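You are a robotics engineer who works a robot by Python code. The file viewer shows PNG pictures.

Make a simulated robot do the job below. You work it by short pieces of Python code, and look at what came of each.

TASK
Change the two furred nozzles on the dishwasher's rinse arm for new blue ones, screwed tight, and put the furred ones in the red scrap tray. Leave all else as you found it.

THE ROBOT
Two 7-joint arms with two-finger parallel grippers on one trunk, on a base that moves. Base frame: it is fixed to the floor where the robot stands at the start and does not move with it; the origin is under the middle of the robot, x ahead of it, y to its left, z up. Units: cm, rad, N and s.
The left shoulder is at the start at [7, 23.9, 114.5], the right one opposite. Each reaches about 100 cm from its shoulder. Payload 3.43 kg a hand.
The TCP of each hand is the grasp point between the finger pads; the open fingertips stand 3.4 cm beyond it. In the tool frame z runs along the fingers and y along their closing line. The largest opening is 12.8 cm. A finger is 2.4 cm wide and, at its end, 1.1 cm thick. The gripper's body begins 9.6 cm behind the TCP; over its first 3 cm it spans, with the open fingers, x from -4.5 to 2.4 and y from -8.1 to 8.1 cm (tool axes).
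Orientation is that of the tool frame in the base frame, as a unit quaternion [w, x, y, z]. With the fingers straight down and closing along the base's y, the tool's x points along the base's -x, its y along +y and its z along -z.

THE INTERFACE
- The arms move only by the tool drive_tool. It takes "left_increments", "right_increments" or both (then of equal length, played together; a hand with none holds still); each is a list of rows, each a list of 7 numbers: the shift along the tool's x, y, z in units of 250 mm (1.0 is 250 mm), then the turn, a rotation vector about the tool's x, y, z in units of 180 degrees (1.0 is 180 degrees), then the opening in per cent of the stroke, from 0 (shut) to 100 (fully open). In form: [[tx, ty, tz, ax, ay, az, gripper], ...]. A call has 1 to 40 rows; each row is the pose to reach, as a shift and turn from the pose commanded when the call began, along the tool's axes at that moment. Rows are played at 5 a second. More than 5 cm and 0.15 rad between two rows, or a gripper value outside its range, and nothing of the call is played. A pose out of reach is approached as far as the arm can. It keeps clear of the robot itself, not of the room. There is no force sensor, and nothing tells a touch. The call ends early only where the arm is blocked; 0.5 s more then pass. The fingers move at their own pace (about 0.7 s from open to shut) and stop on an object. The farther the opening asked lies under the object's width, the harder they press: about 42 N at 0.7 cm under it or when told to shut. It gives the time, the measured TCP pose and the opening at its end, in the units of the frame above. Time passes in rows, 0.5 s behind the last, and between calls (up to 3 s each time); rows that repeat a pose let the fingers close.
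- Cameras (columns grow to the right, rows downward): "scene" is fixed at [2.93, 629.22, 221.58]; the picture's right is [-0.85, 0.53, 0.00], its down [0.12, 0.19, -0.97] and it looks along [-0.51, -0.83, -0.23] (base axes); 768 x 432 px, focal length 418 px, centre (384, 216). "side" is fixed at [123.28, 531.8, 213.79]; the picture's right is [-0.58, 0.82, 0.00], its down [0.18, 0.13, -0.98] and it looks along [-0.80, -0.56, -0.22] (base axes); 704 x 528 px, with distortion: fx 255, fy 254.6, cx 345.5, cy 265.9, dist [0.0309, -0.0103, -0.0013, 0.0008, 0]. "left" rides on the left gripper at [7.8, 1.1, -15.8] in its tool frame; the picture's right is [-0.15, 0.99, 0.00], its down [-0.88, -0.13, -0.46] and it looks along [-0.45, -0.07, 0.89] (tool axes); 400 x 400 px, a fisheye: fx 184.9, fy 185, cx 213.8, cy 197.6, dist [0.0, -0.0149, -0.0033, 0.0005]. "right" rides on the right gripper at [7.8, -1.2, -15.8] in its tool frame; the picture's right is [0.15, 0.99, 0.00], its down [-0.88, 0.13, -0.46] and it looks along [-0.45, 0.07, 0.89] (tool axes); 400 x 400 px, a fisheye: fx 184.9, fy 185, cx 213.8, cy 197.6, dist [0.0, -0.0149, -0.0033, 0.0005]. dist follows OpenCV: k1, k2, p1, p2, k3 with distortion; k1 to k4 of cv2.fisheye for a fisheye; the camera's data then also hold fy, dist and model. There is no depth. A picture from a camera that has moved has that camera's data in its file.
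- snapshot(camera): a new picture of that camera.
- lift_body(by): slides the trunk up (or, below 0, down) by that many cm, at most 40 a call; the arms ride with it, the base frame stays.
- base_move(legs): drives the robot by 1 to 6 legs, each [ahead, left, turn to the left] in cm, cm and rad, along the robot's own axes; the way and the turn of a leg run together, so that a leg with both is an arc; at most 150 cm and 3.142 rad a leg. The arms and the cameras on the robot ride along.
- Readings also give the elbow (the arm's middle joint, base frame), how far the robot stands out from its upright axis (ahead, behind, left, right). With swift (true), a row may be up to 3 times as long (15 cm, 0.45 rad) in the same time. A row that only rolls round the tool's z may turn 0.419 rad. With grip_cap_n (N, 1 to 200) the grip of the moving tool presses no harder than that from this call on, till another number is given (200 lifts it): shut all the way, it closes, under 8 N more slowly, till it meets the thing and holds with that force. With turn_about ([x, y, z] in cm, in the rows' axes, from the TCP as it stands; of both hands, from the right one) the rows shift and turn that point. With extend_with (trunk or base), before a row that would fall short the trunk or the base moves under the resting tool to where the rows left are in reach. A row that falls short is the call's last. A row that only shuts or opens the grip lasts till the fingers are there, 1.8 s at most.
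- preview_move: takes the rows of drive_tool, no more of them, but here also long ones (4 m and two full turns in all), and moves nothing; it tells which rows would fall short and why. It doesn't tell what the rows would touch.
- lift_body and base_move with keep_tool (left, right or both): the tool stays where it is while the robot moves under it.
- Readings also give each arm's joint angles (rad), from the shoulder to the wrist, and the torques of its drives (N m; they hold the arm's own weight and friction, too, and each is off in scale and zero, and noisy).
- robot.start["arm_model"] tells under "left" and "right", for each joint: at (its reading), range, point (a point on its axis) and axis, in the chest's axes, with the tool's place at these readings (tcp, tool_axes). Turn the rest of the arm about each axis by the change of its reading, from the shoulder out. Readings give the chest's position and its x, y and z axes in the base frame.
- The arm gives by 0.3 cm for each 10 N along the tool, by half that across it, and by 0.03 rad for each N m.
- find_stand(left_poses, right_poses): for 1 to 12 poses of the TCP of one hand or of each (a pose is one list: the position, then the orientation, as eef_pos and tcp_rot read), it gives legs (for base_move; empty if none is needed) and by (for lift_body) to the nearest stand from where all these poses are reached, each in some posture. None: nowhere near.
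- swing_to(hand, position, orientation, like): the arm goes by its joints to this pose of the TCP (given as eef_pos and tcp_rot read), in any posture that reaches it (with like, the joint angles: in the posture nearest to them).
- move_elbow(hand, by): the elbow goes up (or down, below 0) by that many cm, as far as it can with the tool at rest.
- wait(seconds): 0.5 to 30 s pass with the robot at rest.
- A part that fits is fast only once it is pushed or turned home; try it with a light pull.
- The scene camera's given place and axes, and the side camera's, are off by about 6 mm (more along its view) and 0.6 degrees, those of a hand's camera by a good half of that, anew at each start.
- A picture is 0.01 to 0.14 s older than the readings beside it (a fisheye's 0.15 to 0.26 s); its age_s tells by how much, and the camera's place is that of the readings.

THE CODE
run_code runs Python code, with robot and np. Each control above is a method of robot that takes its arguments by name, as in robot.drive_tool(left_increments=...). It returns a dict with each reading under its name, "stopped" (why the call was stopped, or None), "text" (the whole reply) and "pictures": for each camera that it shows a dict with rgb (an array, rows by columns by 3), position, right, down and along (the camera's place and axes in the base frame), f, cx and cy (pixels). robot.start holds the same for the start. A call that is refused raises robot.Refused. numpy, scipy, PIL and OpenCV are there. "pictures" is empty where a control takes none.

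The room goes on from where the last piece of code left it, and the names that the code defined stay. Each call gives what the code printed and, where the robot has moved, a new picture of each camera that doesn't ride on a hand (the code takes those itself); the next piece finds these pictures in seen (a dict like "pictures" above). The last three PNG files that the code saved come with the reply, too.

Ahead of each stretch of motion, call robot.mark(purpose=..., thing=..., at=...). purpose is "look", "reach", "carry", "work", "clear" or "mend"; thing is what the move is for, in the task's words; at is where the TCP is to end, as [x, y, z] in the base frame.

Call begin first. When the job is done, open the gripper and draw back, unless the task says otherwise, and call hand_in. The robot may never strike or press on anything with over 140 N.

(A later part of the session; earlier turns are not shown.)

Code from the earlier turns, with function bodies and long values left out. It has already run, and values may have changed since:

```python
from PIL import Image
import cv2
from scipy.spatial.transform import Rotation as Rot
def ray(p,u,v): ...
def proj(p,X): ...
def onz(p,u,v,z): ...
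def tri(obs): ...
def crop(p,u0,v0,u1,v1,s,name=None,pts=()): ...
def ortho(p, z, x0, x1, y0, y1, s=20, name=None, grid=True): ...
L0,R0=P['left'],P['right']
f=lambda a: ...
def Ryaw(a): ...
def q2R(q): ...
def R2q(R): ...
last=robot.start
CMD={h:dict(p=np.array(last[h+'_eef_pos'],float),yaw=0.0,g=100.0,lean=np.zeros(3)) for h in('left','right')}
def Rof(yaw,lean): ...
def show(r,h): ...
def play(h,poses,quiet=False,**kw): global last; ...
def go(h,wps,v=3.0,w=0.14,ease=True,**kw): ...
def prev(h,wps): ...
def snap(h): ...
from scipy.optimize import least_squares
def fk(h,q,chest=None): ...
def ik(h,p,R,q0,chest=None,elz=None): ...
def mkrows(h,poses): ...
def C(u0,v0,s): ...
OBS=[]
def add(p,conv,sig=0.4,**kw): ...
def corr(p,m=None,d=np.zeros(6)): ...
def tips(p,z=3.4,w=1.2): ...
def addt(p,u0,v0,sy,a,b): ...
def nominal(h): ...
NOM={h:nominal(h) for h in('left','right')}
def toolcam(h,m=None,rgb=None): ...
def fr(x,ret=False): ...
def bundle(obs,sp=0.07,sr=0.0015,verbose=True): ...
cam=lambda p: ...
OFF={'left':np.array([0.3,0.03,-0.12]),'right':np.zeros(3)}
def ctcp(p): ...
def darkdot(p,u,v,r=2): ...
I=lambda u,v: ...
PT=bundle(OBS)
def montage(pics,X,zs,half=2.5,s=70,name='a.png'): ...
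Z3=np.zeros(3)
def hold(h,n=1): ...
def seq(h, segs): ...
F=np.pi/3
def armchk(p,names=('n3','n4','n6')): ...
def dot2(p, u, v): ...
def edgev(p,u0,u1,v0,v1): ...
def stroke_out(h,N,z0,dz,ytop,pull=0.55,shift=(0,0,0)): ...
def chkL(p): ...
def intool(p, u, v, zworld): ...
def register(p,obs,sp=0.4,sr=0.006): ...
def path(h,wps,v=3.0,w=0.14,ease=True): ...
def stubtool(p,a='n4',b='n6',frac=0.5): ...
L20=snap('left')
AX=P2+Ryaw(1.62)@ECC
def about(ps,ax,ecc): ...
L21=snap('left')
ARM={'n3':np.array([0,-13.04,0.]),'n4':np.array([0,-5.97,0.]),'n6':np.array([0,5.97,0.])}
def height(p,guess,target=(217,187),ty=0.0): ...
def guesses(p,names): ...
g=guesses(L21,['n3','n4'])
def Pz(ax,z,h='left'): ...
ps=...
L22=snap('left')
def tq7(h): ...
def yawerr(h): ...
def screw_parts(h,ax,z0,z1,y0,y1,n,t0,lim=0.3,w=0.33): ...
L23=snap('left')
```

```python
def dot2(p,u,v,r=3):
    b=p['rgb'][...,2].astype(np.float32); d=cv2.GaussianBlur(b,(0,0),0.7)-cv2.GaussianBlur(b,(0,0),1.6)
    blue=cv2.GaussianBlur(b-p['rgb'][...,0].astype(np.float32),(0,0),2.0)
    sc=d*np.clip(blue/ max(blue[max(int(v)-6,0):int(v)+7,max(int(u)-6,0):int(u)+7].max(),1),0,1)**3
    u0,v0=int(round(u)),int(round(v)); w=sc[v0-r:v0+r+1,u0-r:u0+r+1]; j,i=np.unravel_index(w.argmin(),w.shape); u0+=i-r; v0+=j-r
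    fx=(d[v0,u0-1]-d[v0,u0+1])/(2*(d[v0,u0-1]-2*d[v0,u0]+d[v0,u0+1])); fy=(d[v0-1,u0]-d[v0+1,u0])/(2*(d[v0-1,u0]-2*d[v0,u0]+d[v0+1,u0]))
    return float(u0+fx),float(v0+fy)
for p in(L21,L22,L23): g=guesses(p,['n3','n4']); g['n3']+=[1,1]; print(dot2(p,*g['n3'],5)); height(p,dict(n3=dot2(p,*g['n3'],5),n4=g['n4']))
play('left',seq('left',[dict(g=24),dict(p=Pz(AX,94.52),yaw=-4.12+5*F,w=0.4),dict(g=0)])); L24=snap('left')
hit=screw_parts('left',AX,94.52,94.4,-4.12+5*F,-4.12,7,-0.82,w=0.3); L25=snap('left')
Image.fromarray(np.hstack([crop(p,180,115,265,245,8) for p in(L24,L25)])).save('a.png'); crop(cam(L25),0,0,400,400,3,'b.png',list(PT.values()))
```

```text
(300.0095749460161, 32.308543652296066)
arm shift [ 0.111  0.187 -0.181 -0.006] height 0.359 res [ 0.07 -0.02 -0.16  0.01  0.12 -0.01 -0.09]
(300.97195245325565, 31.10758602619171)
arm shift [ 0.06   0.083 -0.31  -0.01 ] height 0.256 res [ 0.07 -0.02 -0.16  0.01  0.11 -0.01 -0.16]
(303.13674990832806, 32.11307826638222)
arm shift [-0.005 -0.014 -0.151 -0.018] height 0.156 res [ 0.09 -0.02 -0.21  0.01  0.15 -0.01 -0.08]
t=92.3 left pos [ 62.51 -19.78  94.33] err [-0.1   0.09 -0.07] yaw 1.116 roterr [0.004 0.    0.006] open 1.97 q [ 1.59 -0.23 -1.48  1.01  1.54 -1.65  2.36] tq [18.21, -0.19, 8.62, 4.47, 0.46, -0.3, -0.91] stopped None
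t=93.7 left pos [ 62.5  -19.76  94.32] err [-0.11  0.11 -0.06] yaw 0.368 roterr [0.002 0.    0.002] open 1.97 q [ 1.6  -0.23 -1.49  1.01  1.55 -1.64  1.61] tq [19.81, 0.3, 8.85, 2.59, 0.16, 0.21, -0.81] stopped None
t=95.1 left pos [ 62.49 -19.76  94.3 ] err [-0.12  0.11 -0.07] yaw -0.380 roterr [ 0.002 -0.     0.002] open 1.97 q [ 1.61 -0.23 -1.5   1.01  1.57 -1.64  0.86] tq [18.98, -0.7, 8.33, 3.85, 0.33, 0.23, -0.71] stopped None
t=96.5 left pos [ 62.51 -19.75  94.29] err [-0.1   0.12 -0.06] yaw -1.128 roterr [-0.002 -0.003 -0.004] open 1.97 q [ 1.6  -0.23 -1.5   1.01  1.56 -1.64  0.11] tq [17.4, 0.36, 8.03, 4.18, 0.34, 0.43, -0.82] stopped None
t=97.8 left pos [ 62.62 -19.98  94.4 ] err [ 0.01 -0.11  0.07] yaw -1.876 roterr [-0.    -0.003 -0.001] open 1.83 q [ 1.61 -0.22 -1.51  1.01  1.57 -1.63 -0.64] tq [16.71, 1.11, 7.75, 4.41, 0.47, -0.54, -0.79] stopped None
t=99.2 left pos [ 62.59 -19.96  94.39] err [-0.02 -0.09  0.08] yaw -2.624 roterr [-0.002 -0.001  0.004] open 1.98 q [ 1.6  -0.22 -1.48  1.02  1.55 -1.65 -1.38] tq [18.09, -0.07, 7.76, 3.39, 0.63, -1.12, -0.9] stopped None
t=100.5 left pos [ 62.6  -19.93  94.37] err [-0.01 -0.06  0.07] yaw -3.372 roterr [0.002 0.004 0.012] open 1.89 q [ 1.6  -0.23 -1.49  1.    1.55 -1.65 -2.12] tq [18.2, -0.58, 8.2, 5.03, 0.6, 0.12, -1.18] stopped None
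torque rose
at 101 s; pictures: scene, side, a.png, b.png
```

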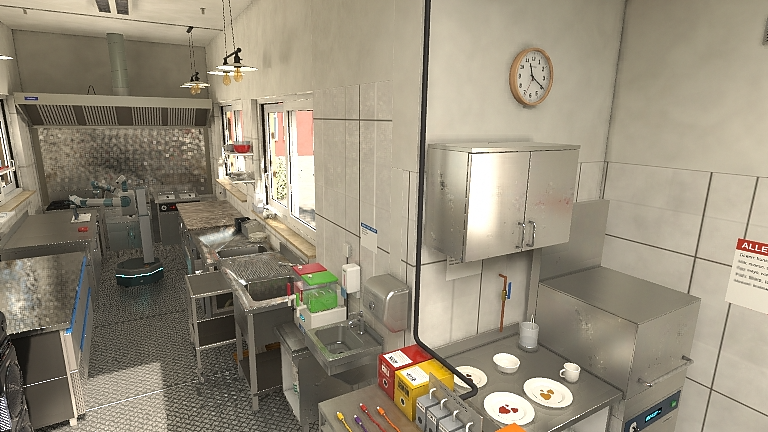

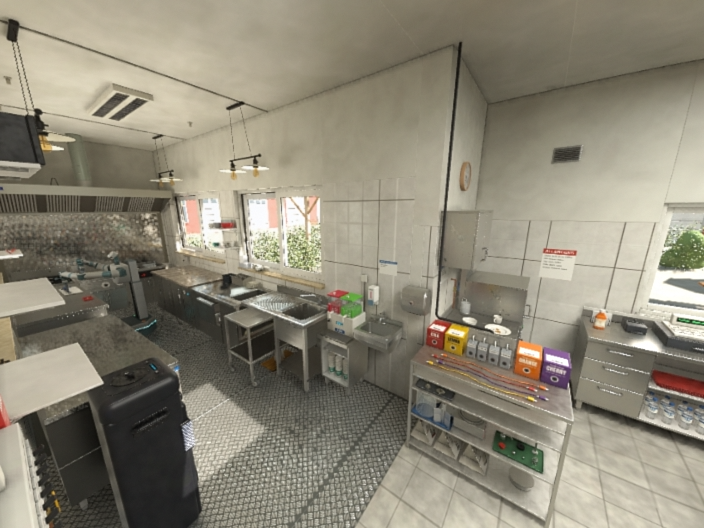

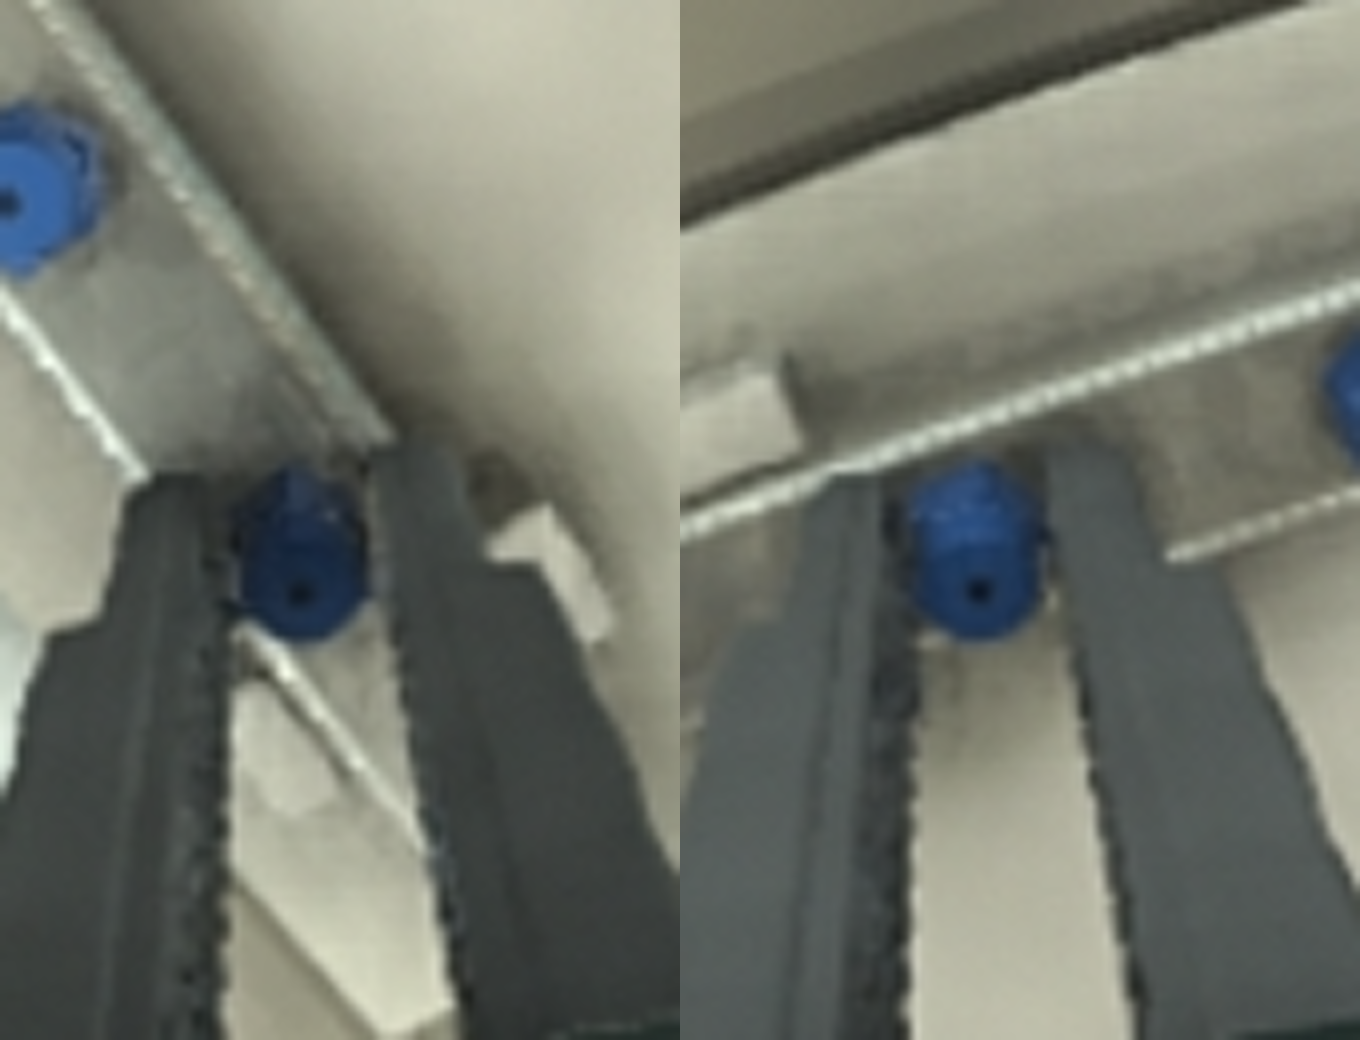

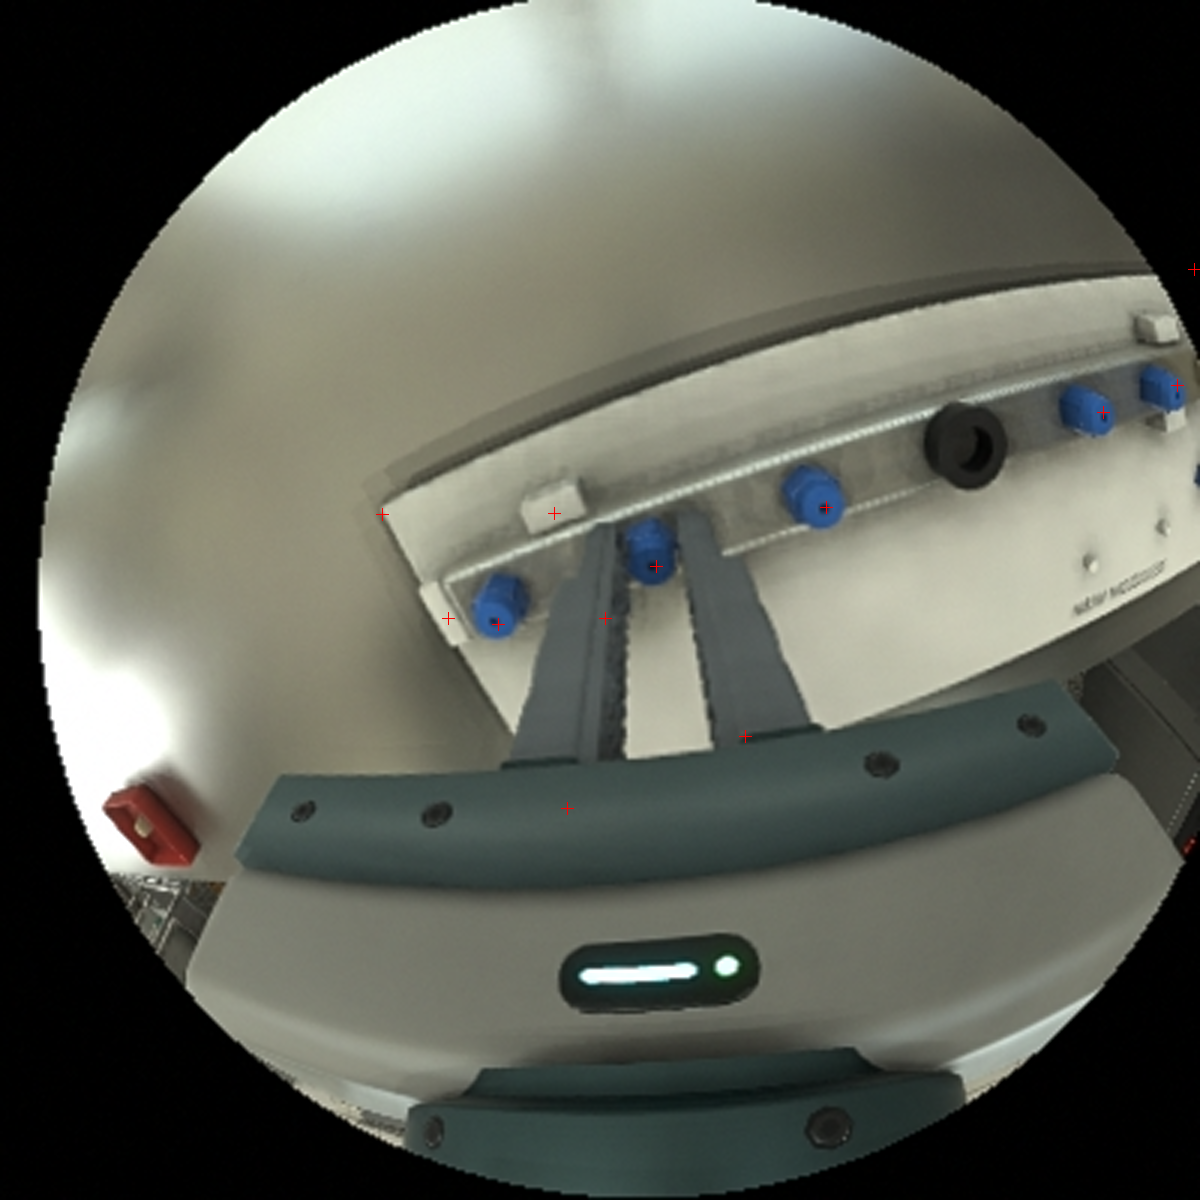

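```python
g=guesses(L25,['n3','n4','n6']); g={n:dot2(L25,*v,4) for n,v in g.items()}; print(g)
height(L25,g); height(L25,{k:g[k] for k in('n4','n6')})
montage([L25],[62.3,-19.9],[92.0],half=8,s=80,name='a.png')
```

```text
{'n3': (367.5078167319298, 138.75043177604675), 'n4': (274.1927763968706, 168.96078430488706), 'n6': (164.17414523661137, 206.70132729411125)}
arm shift [ 0.057  0.115 -0.084 -0.01 ] height 0.013 res [ 0.17 -0.   -0.18  0.02  0.11 -0.04 -0.01  0.   -0.04]
arm shift [ 0.074  0.107 -0.039 -0.01 ] height 0.01 res [-0.   -0.   -0.01  0.    0.01 -0.   -0.02]
at 101 s; pictures: a.png
```

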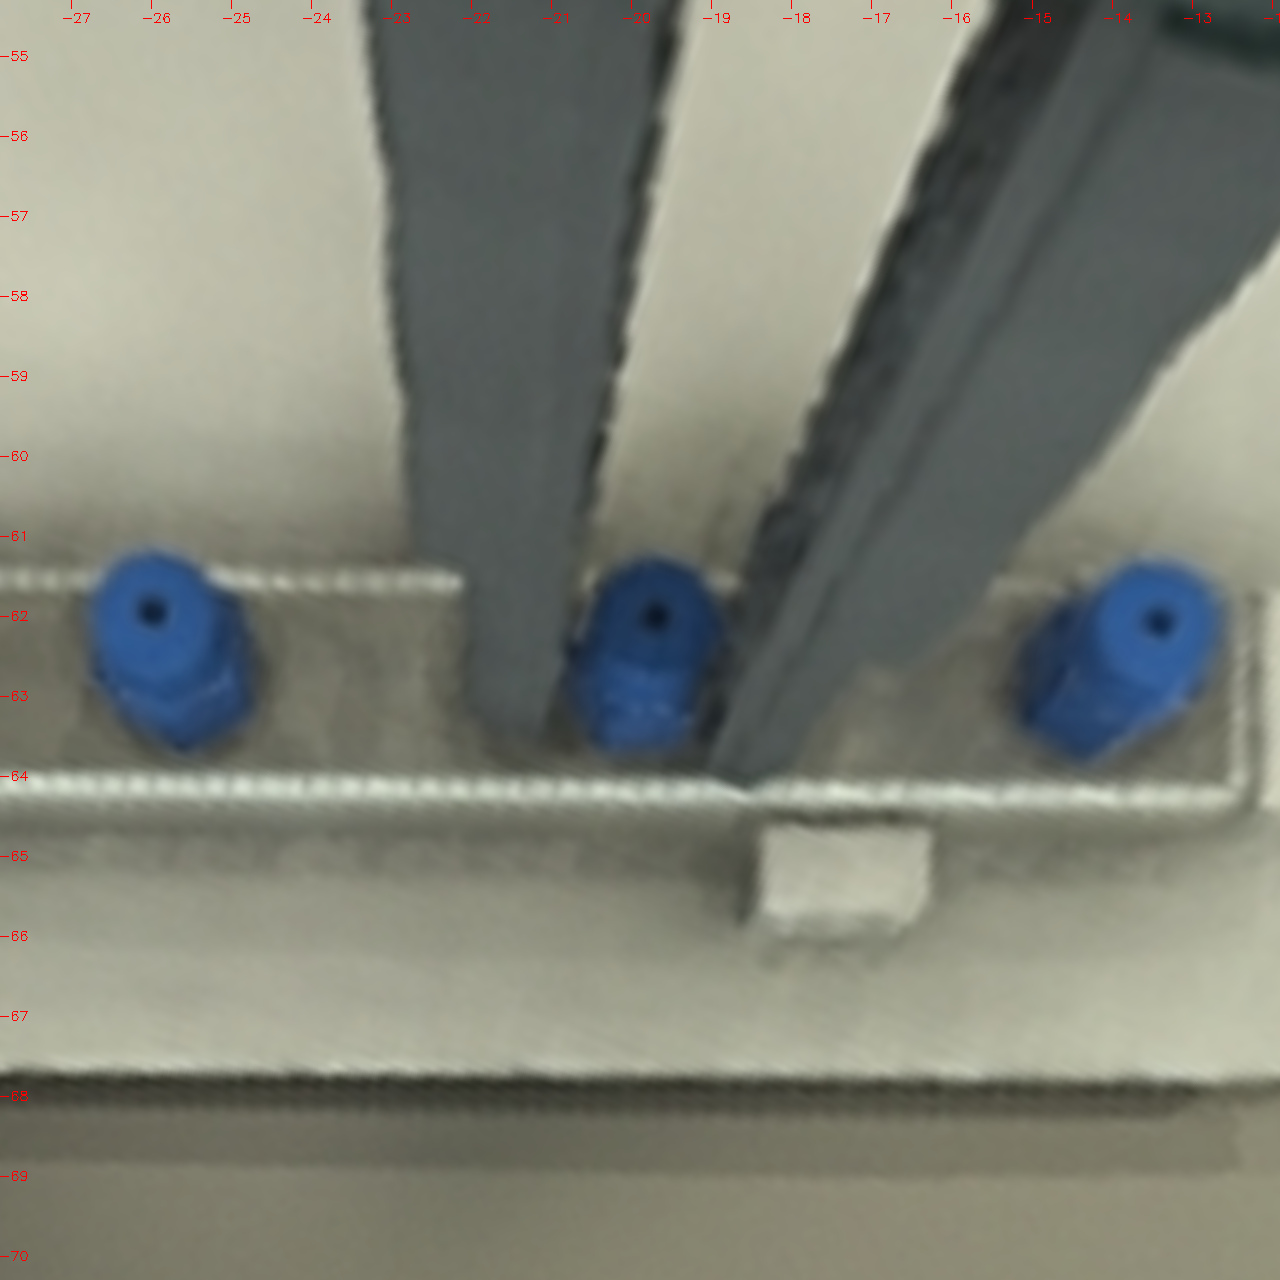

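```python
def play2(pl,pr,**kw):
    global last
    n=max(len(pl),len(pr)); pl=pl+[pl[-1]]*(n-len(pl)); pr=[hold('right')[0]]*(n-len(pr))+pr
    r=robot.drive_tool(left_increments=mkrows('left',pl),right_increments=mkrows('right',pr),**kw); last=r
    for h,ps in(('left',pl),('right',pr)):
        p,yaw,g,lean=ps[-1]; CMD[h]=dict(p=np.array(p,float),yaw=float(yaw),g=float(g),lean=np.array(lean,float)); show(r,h)
    if r['stopped']: print(r['text'])
    return r
print(ctcp(R0) if 'd' in R0 else (R0['position']-R0['R']@NOM['right'][0]), R0['tcp'], last['right_eef_pos'])
wl=[dict(p=Pz(AX,98.5),v=1.8,g=34),dict(p=[60,-12,101],v=3.5,g=60),dict(p=[50,30,102],v=4.6,g=100),dict(p=[36,60,102],v=4.4)]
prev('left',wl)
for l,y in((0.45,34),(0.55,34)):
    q,e,el=ik('right',np.array([52,y,93.]),Rof(-1.0,[l,0,0]),np.array([1.5,0,-1.5,1,-1.6,1.6,0]),elz=113); print(l,q.round(2),round(e,2),el.round(1))
robot.mark(purpose='clear',thing='new blue nozzle (left one)',at=[36,60,102])
pl=seq('left',[dict(g=26),wl])
pr=path('right',[dict(p=[56,-49.5,103],yaw=-1.7,g=65,soft=1)],v=1.3,w=0.12)
print(len(pl),len(pr))
play2(pl,pr); R2=snap('right')
crop(cam(R2),0,0,400,400,3,'a.png',list(PT.values()))
```

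```text
[ 38.79596887 -45.12443403 106.98443403] [ 38.94 -45.09 106.96] [38.84, -45.05, 107.0]
left hand would fall short: row 22 (row 22: joint 7 at its end (1 is at the shoulder); short by 1.6 cm and 0.0 rad; another posture of the arm reaches the last pose; with extend_with the robot looks for a place from which the rows are in reach)
0.45 [ 1.53 -0.26 -1.52  1.28 -1.61  1.16 -0.61] 0.0 [ 47.5  -9.7 113. ]
0.55 [ 1.53 -0.21 -1.56  1.35 -1.6   1.03 -0.59] 0.0 [ 48.2 -11.9 113. ]
24 18
t=107.1 left pos [ 36.38  58.69 102.14] err [ 0.38 -1.31  0.14] yaw -3.372 roterr [ 0.     0.    -0.002] open 12.78 q [ 1.59  1.69 -1.25  2.03  1.72 -1.87 -3.01] tq [3.78, 0.3, 10.8, 2.62, 0.42, -0.31, -0.72] stopped None
t=107.1 right pos [ 55.97 -49.27 103.  ] err [-0.03  0.23  0.  ] yaw -1.700 roterr [-0.001  0.002  0.   ] open 8.41 q [ 1.56  1.17 -1.21  1.68 -1.54  1.92 -0.92] tq [16.86, 0.95, 8.94, 0.21, 0.24, 0.14, 0.07] stopped None
at 107 s; pictures: scene, side, a.png
```

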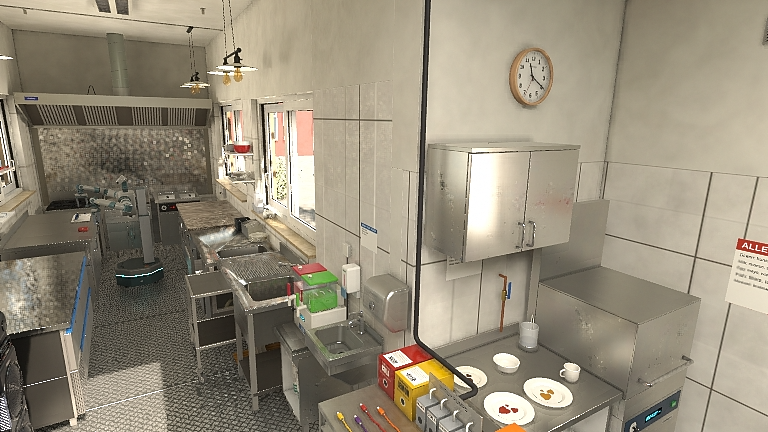

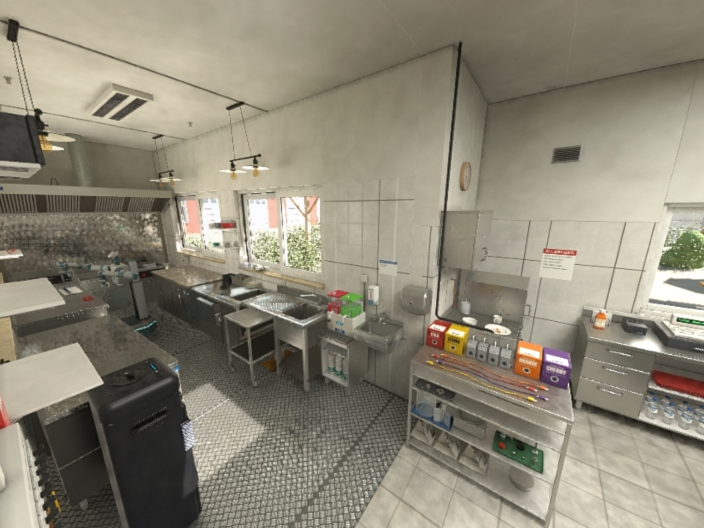

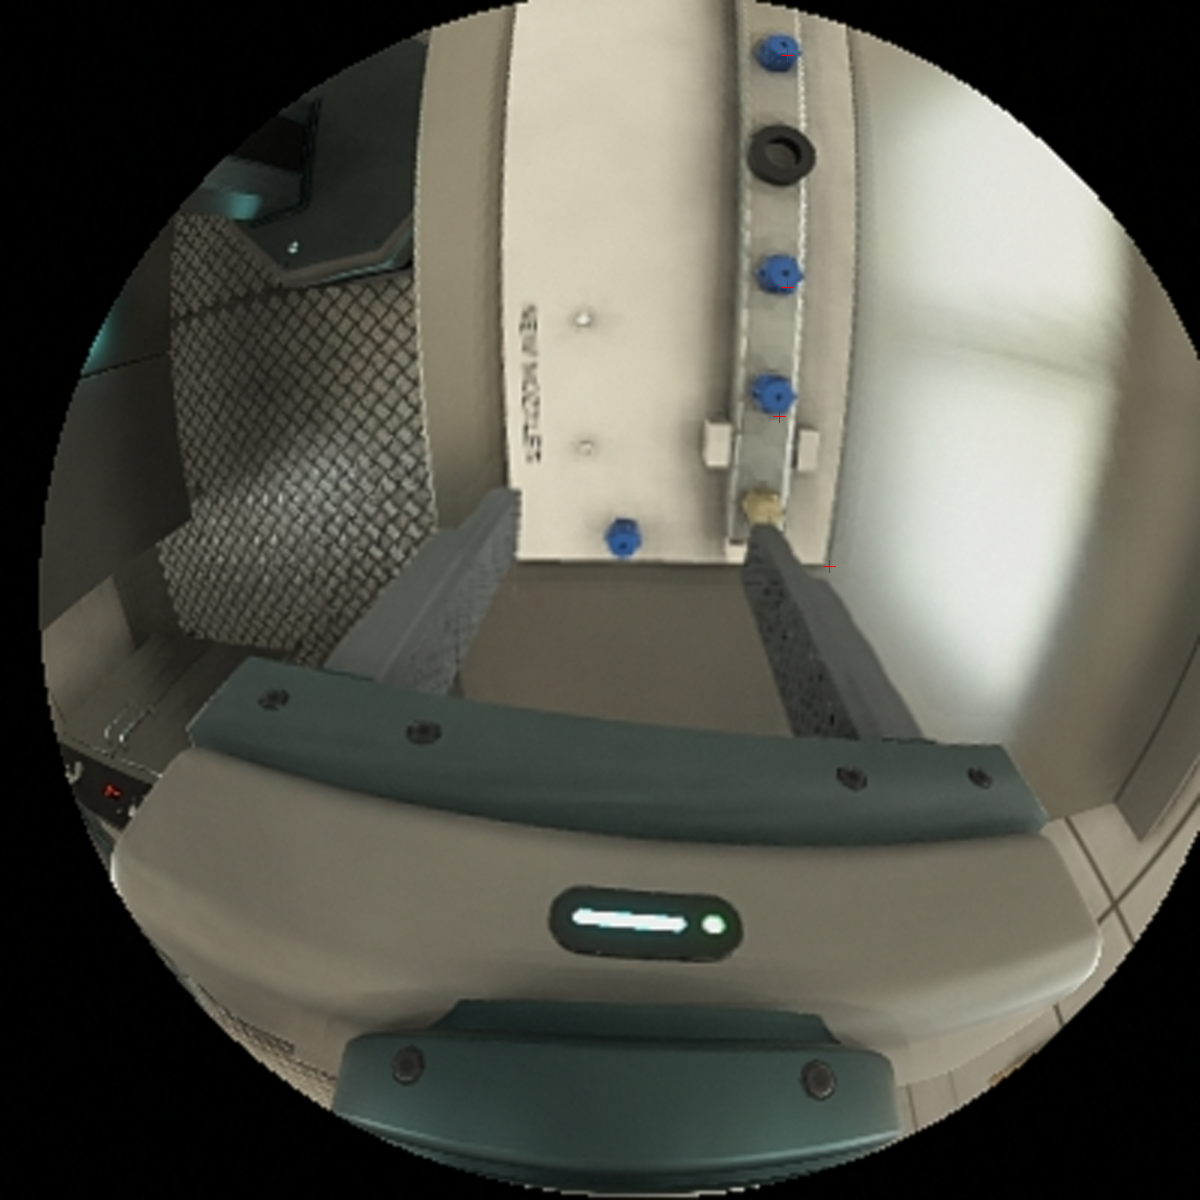

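```python
CMD['left']['p']=np.array(last['left_eef_pos'])
robot.mark(purpose='reach',thing='furred nozzle (right one)',at=[62.3,-50.9,94.45])
try: go('right',[dict(p=[61.5,-50.8,99.3],yaw=-3.45,g=42,soft=1)],w=0.25)
except robot.Refused as e:
    print(e); go('right',[dict(p=[61.5,-50.8,99.3],yaw=-3.45,g=42,soft=1)])
R3=snap('right'); NOM['right']=nominal('right'); print(ctcp(R2),ctcp(R3))
crop(R2,150,70,290,205,9,'a.png'); crop(R3,60,90,270,240,7,'b.png'); crop(cam(R3),0,0,400,400,3,'c.png',list(PT.values()))
```

```text
row 2 steps farther than a row can; nothing moved
t=110.7 right pos [ 61.35 -50.52  99.47] err [-0.15  0.28  0.17] yaw -3.450 roterr [0.001 0.004 0.001] open 5.38 q [ 1.53  1.08 -1.27  1.49 -1.61  1.84  0.71] tq [18.89, 0.59, 8.63, 0.46, 0.07, -0.04, 0.02] stopped None
[ 55.94680822 -49.38388415 103.02736652] [ 61.29933247 -50.57675928  99.3660799 ]
at 111 s; pictures: scene, side, a.png, b.png, c.png
```

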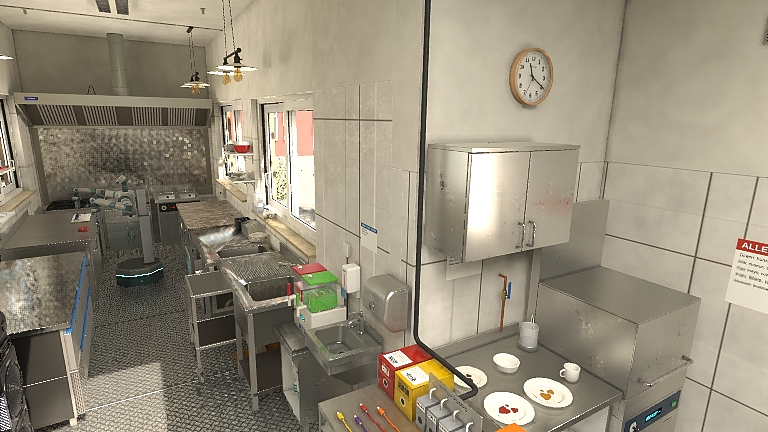

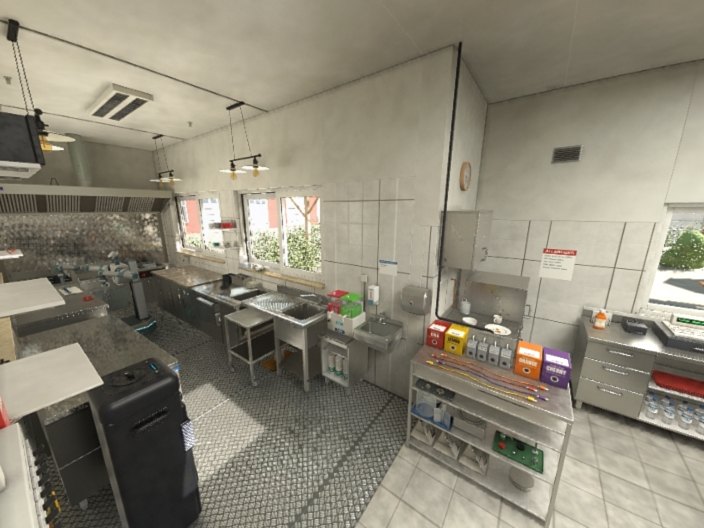

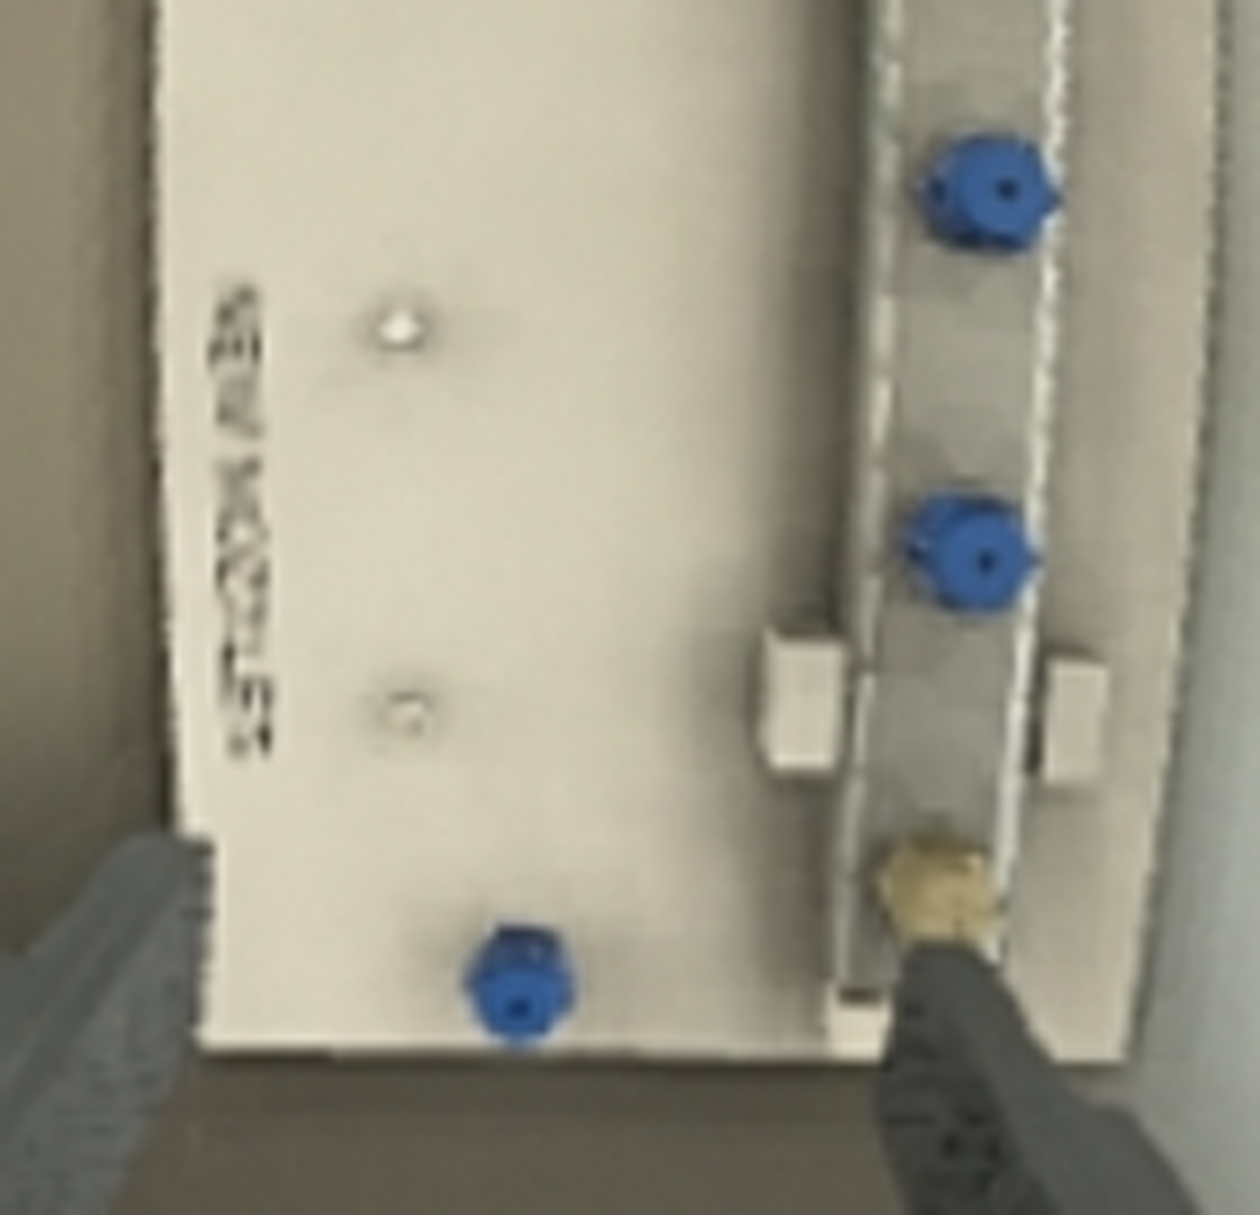

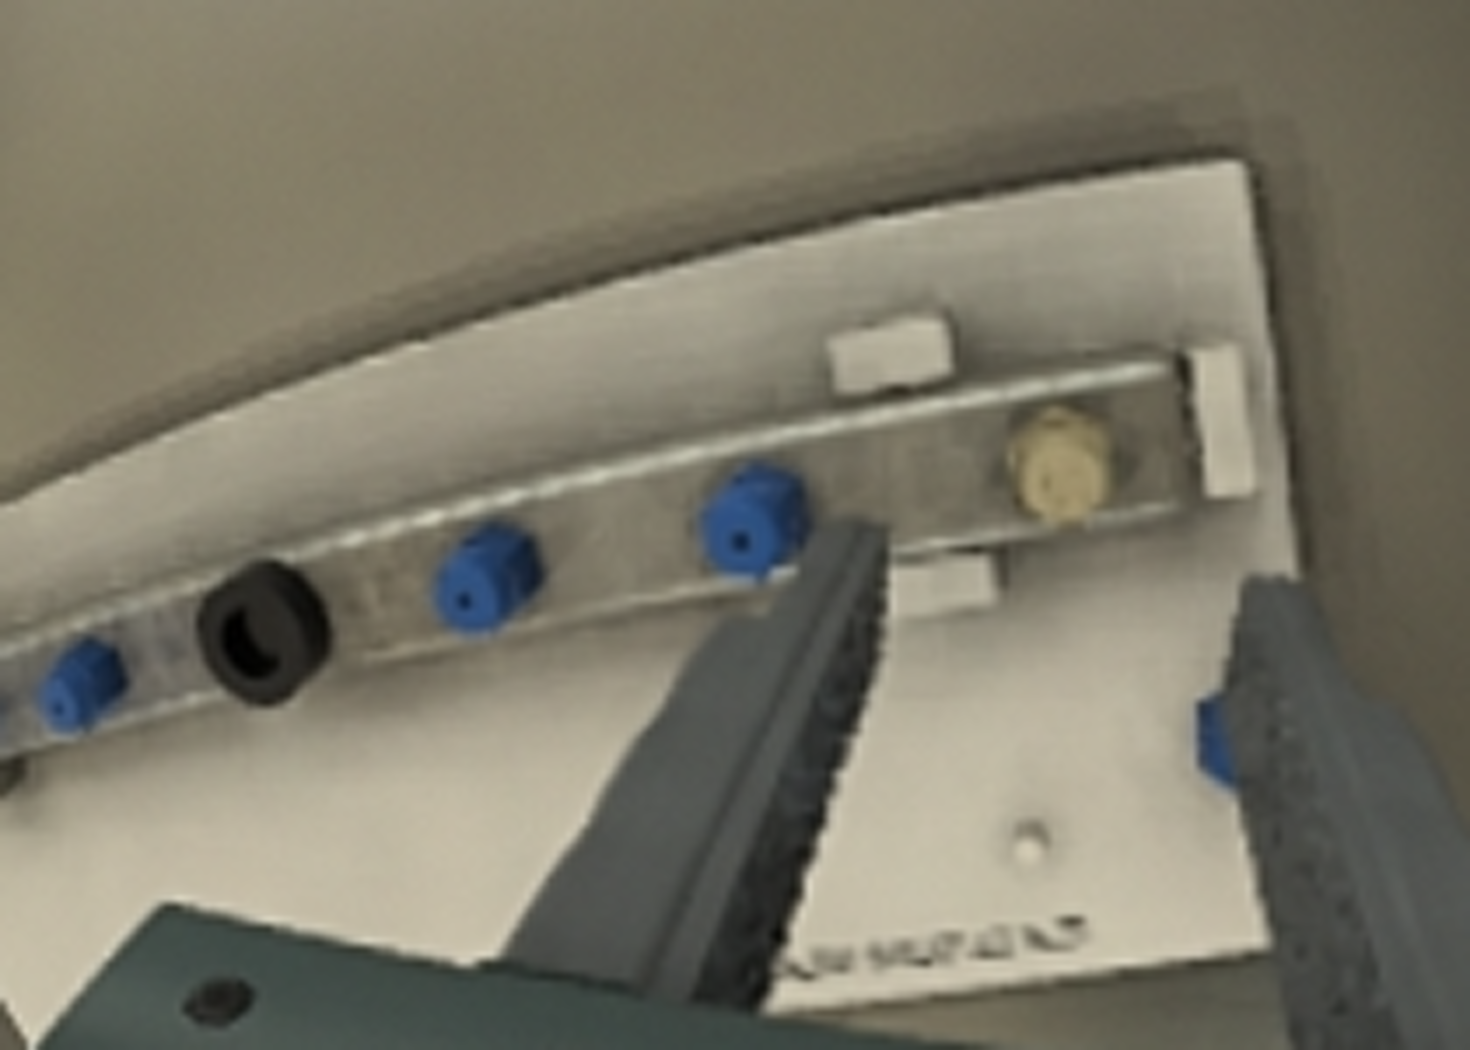

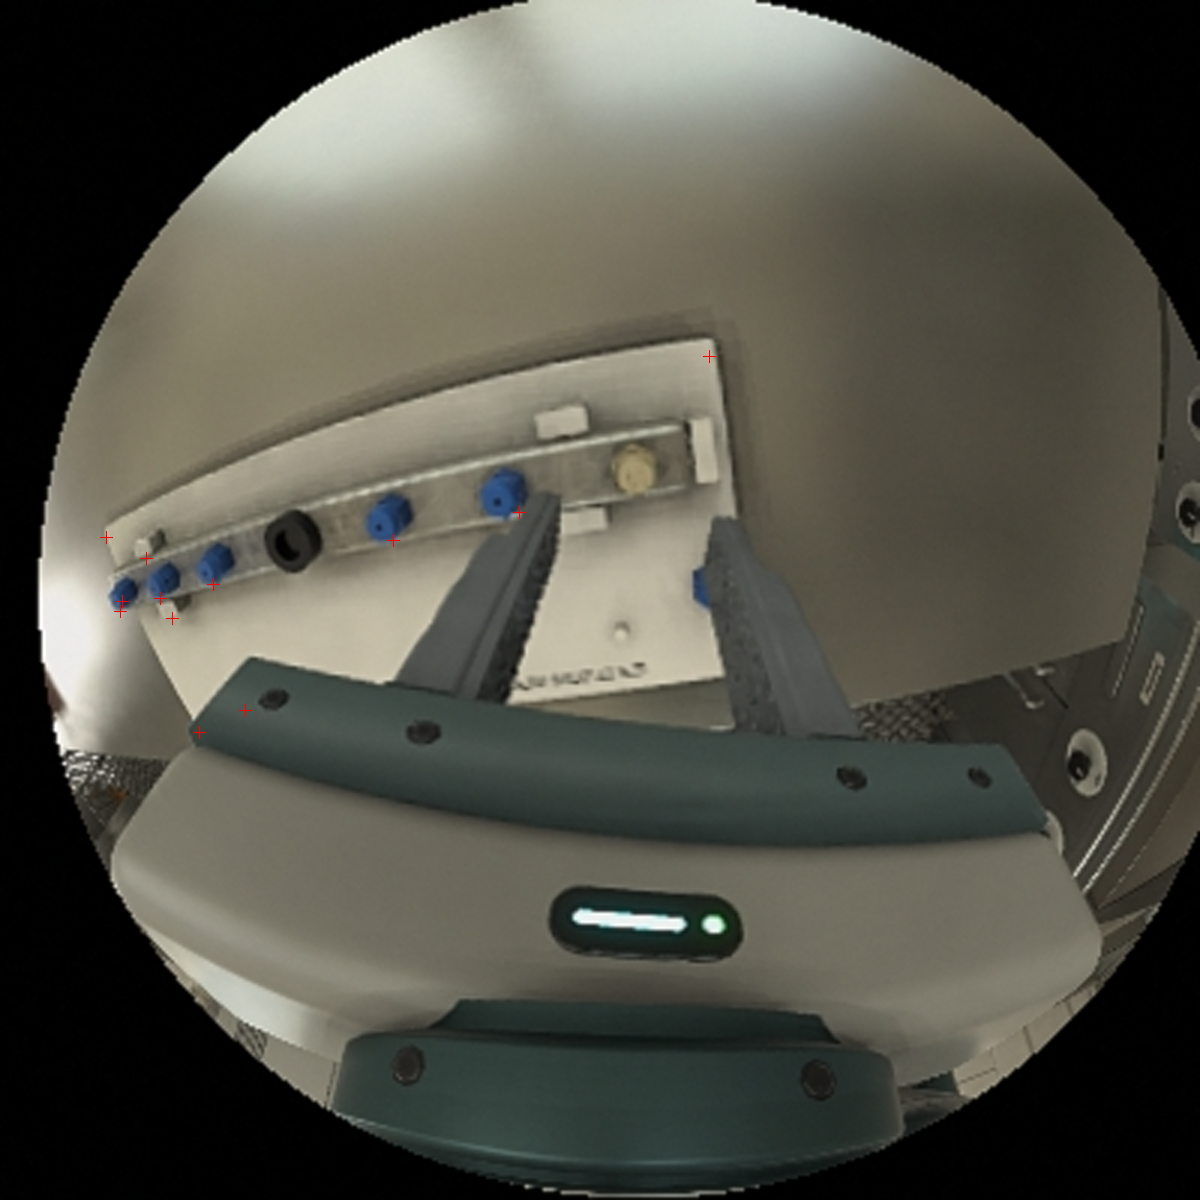

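```python
ims=[]
for p in (R0,R2,R3):
    tc=toolcam('right',rgb=p['rgb']); T=[np.array([sx*1.16,sy*(p['open']/2+.05),3.4]) for sy in(-1,1) for sx in(1,-1)]; row=[]
    for k in(0,2):
        uv=proj(tc,(T[k]+T[k+1])/2); u0,v0=int(uv[0])-20,int(uv[1])-20
        print(u0,v0); row.append(crop(tc,u0,v0,u0+40,v0+40,12,None,T))
    ims.append(np.vstack(row))
Image.fromarray(np.hstack(ims)).save('a.png')
```

```text
137 155
248 170
156 157
230 167
169 159
217 165
at 111 s; pictures: a.png
```

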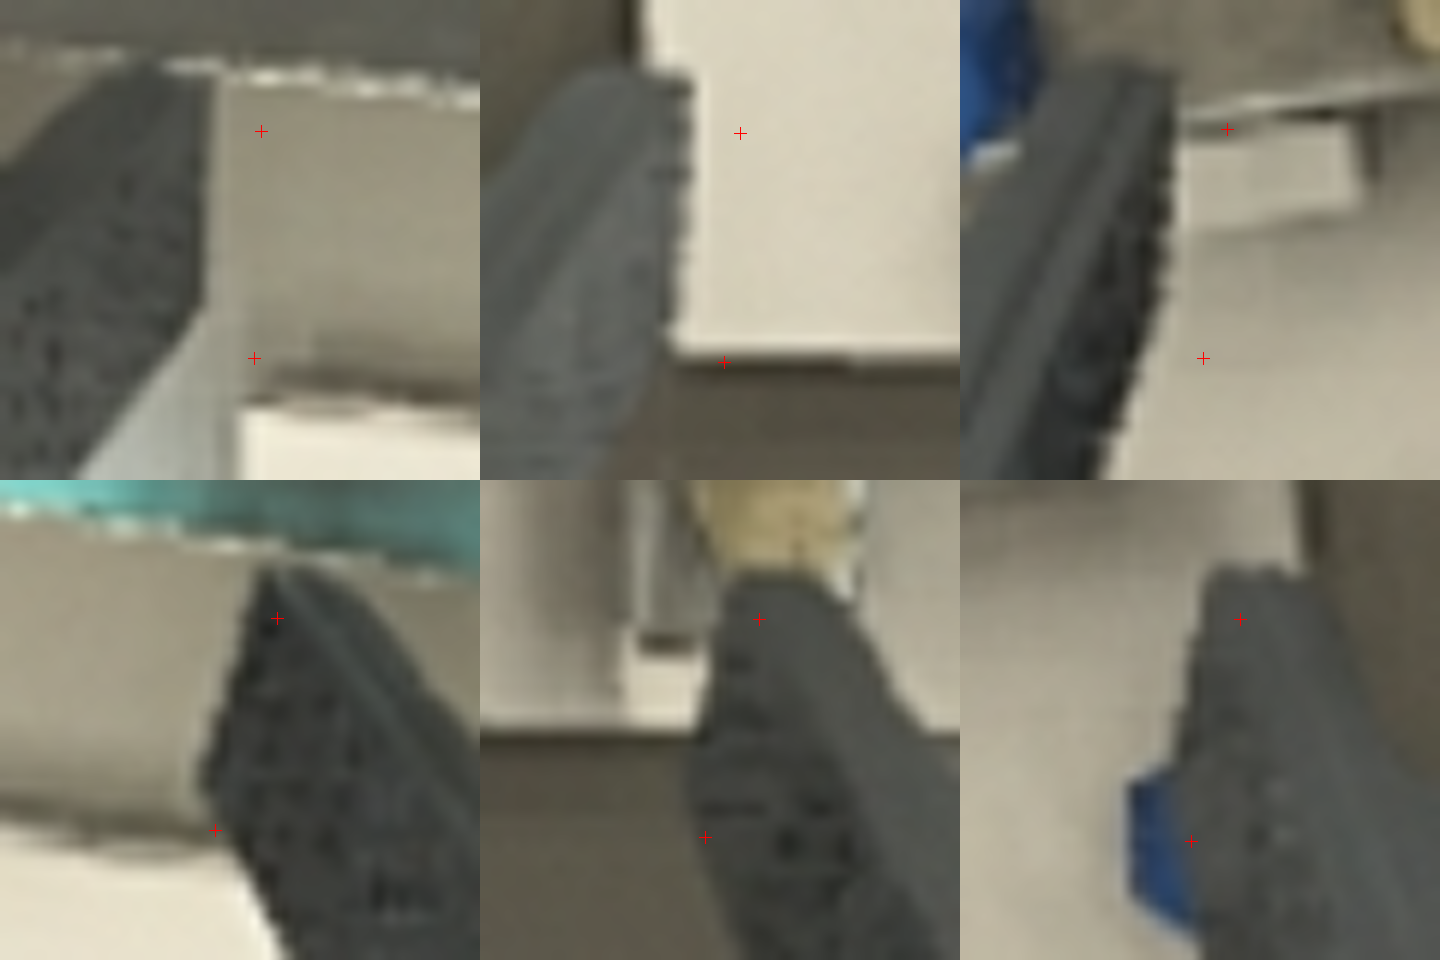

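```python
addt(R0,137,155,-1,(212,76),(205,308)); addt(R0,248,170,1,(258,87),(196,303))
addt(R2,156,157,-1,(214,77),None); addt(R2,230,167,1,(250,91),(203,305))
addt(R3,169,159,-1,(218,73),None); addt(R3,217,165,1,(250,89),None)
a=C(150,70,9); b=C(60,90,7)
add(R2,I,0.3,r_n3=dot2(R2,*a(1007,189)),r_n2=dot2(R2,*a(987,561)),newB=dot2(R2,*a(519,1007)),r_n4=dot2(R2,260.3,15.3))
add(R2,a,b3=(803,704),b4=(1076,720),cC=(1129,1060),peg2=(407,715),peg1=(400,328))
add(R2,a,0.9,n1=(950,907))
add(R3,I,0.3,r_n3=dot2(R3,*b(464,600)),r_n2=dot2(R3,*b(740,540)),r_n4=dot2(R3,*b(59,709)))
add(R3,b,b4=(893,357),cC=(1245,159),peg2=(1029,848),b5=(1222,420))
add(R3,b,0.7,n1=(1058,478))
add(R0,C(140,170,6),cA=(1204,254),cD=(104,113)); add(R0,C(140,170,6),0.8,newB=(139,305),peg2=(287,256),peg1=(478,279))
add(L0,C(50,70,7),0.6,cD=(60,453),newB=(93,597),b3=(212,670))
PT2=bundle([o for o in OBS if o[1]!='newA'])
print(ctcp(R2),ctcp(R3))
montage([R2,R3],PT2['n1'],[90.7,92.1,92.8],name='a.png',s=90)
```

```text
mount {'left': array([-0.183, -0.389,  0.631, -0.005, -0.001,  0.004]), 'right': array([-0.101,  0.468,  0.186,  0.003, -0.02 , -0.001])} [1.162 0.096] sd [0.091 0.054 0.106 0.002 0.003 0.002 0.123 0.077 0.117 0.003 0.005 0.003]
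[[ 0.005  0.031  0.043 -0.     0.     0.   ]
 [ 0.034 -0.038 -0.003 -0.    -0.    -0.   ]
 [ 0.007 -0.016 -0.049 -0.    -0.    -0.   ]
 [-0.023 -0.028  0.005 -0.     0.     0.001]
 [-0.007  0.09  -0.061 -0.     0.     0.   ]
 [-0.009 -0.039  0.031  0.001 -0.    -0.   ]
 [-0.006  0.012  0.03   0.001 -0.     0.   ]]
b1 [ 59.91 -16.97  90.41] [0.06 0.05 0.17] [0.3, 0.1, 0.2, 0.3]
b2 [ 64.68 -16.95  90.44] [0.06 0.06 0.26] [0.1, 0.2, 0.2]
b3 [ 60.   -47.79  90.63] [0.1  0.14 0.4 ] [0.0, 0.1]
b4 [ 64.94 -47.86  90.35] [0.07 0.07 0.2 ] [0.2, 0.2]
be [ 62.24 -10.83  90.4 ] [0.06 0.07 0.23] [0.0, 0.2, 0.2]
cA [48.4  -9.6  88.67] [0.1  0.07 0.2 ] [0.4, 0.2, 0.2, 0.4]
cB [67.14 -9.46 88.67] [0.06 0.08 0.2 ] [0.2, 0.2, 0.1, 0.1]
cC [ 67.59 -55.22  88.64] [0.07 0.09 0.19] [0.2, 0.4, 0.2, 0.1]
cD [ 48.71 -55.38  88.66] [0.17 0.16 0.33] [0.0, 0.1]
n1 [ 62.54 -50.75  92.39] [0.1  0.1  0.29] [0.2, 0.1]
n2 [ 62.45 -45.49  92.33] [0.14 0.58 0.49] [0.5, 0.1]
n3 [ 62.35 -39.14  92.52] [0.08 0.24 0.29] [0.5, 0.6, 0.2]
n4 [ 62.32 -25.97  92.79] [0.05 0.07 0.18] [0.2, 0.2, 0.0]
n5 [ 62.31 -19.96  92.77] [0.07 0.07 0.22] [0.4, 0.3, 0.2, 0.1]
n6 [ 62.27 -13.95  92.84] [0.06 0.06 0.21] [0.4, 0.1, 0.3]
newB [ 55.22 -53.62  90.67] [0.07 0.13 0.28] [0.1, 0.3, 0.4]
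peg1 [ 53.   -41.52  89.44] [0.09 0.09 0.34] [0.0, 0.1]
peg2 [ 53.1  -48.43  89.51] [0.08 0.07 0.2 ] [0.1, 0.1, 0.4]
r_n2 [ 62.47 -44.8   92.78] [0.06 0.07 0.16] [0.2, 0.2]
r_n3 [ 62.43 -38.83  92.85] [0.07 0.09 0.17] [0.4, 0.5]
r_n4 [ 62.37 -25.87  92.29] [0.1  0.21 0.22] [0.6, 1.1]
[ 55.93943032 -49.29378811 102.96649804] [ 61.29075479 -50.61623259  99.39660723]
at 111 s; pictures: a.png
```

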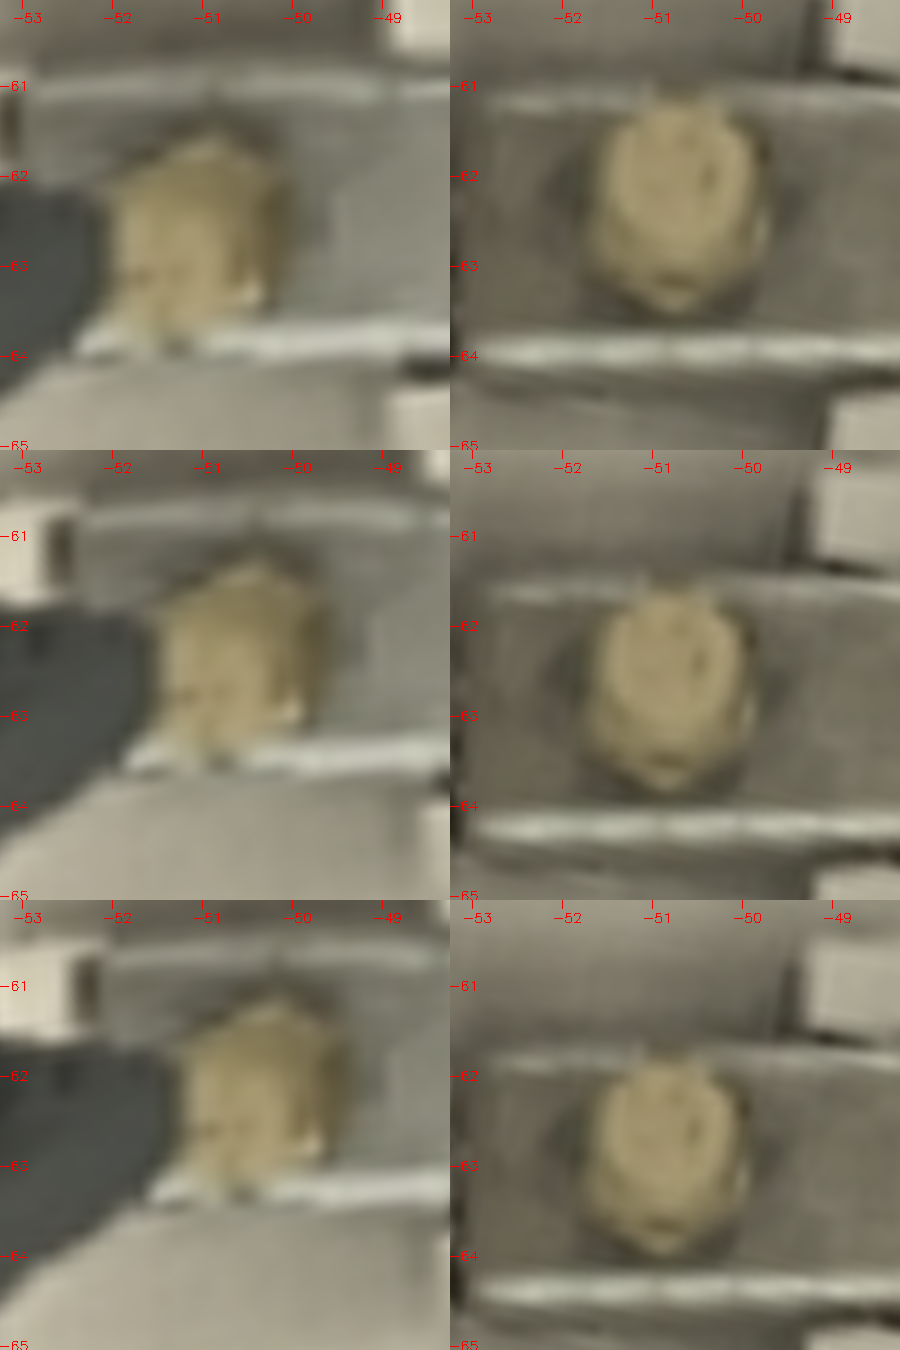

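```python
PT.update({k:v for k,v in PT2.items()}); OFF['right']=np.array([0.17,-0.2,-0.06]); o=OFF['right']
play('right',seq('right',[[dict(p=np.array([62.5,-50.79,97.0])+o,yaw=-5*F,g=28,soft=1)],'hold'])); R4=snap('right'); print(ctcp(R4))
crop(cam(R4),110,90,300,250,7,'a.png',list(PT.values())); crop(cam(R4),0,0,400,400,3,'b.png',list(PT.values()))
```

```text
t=114.5 right pos [ 62.51 -50.96  97.01] err [-0.16  0.03  0.07] yaw -5.236 roterr [ 0.001 -0.002  0.   ] open 3.7 q [ 1.51  1.07 -1.28  1.45 -1.63  1.79  2.47] tq [19.0, 2.45, 9.05, 0.23, 0.2, -0.04, -0.03] stopped None
[ 62.60031075 -50.90490799  96.96389179]
at 115 s; pictures: scene, side, a.png, b.png
```

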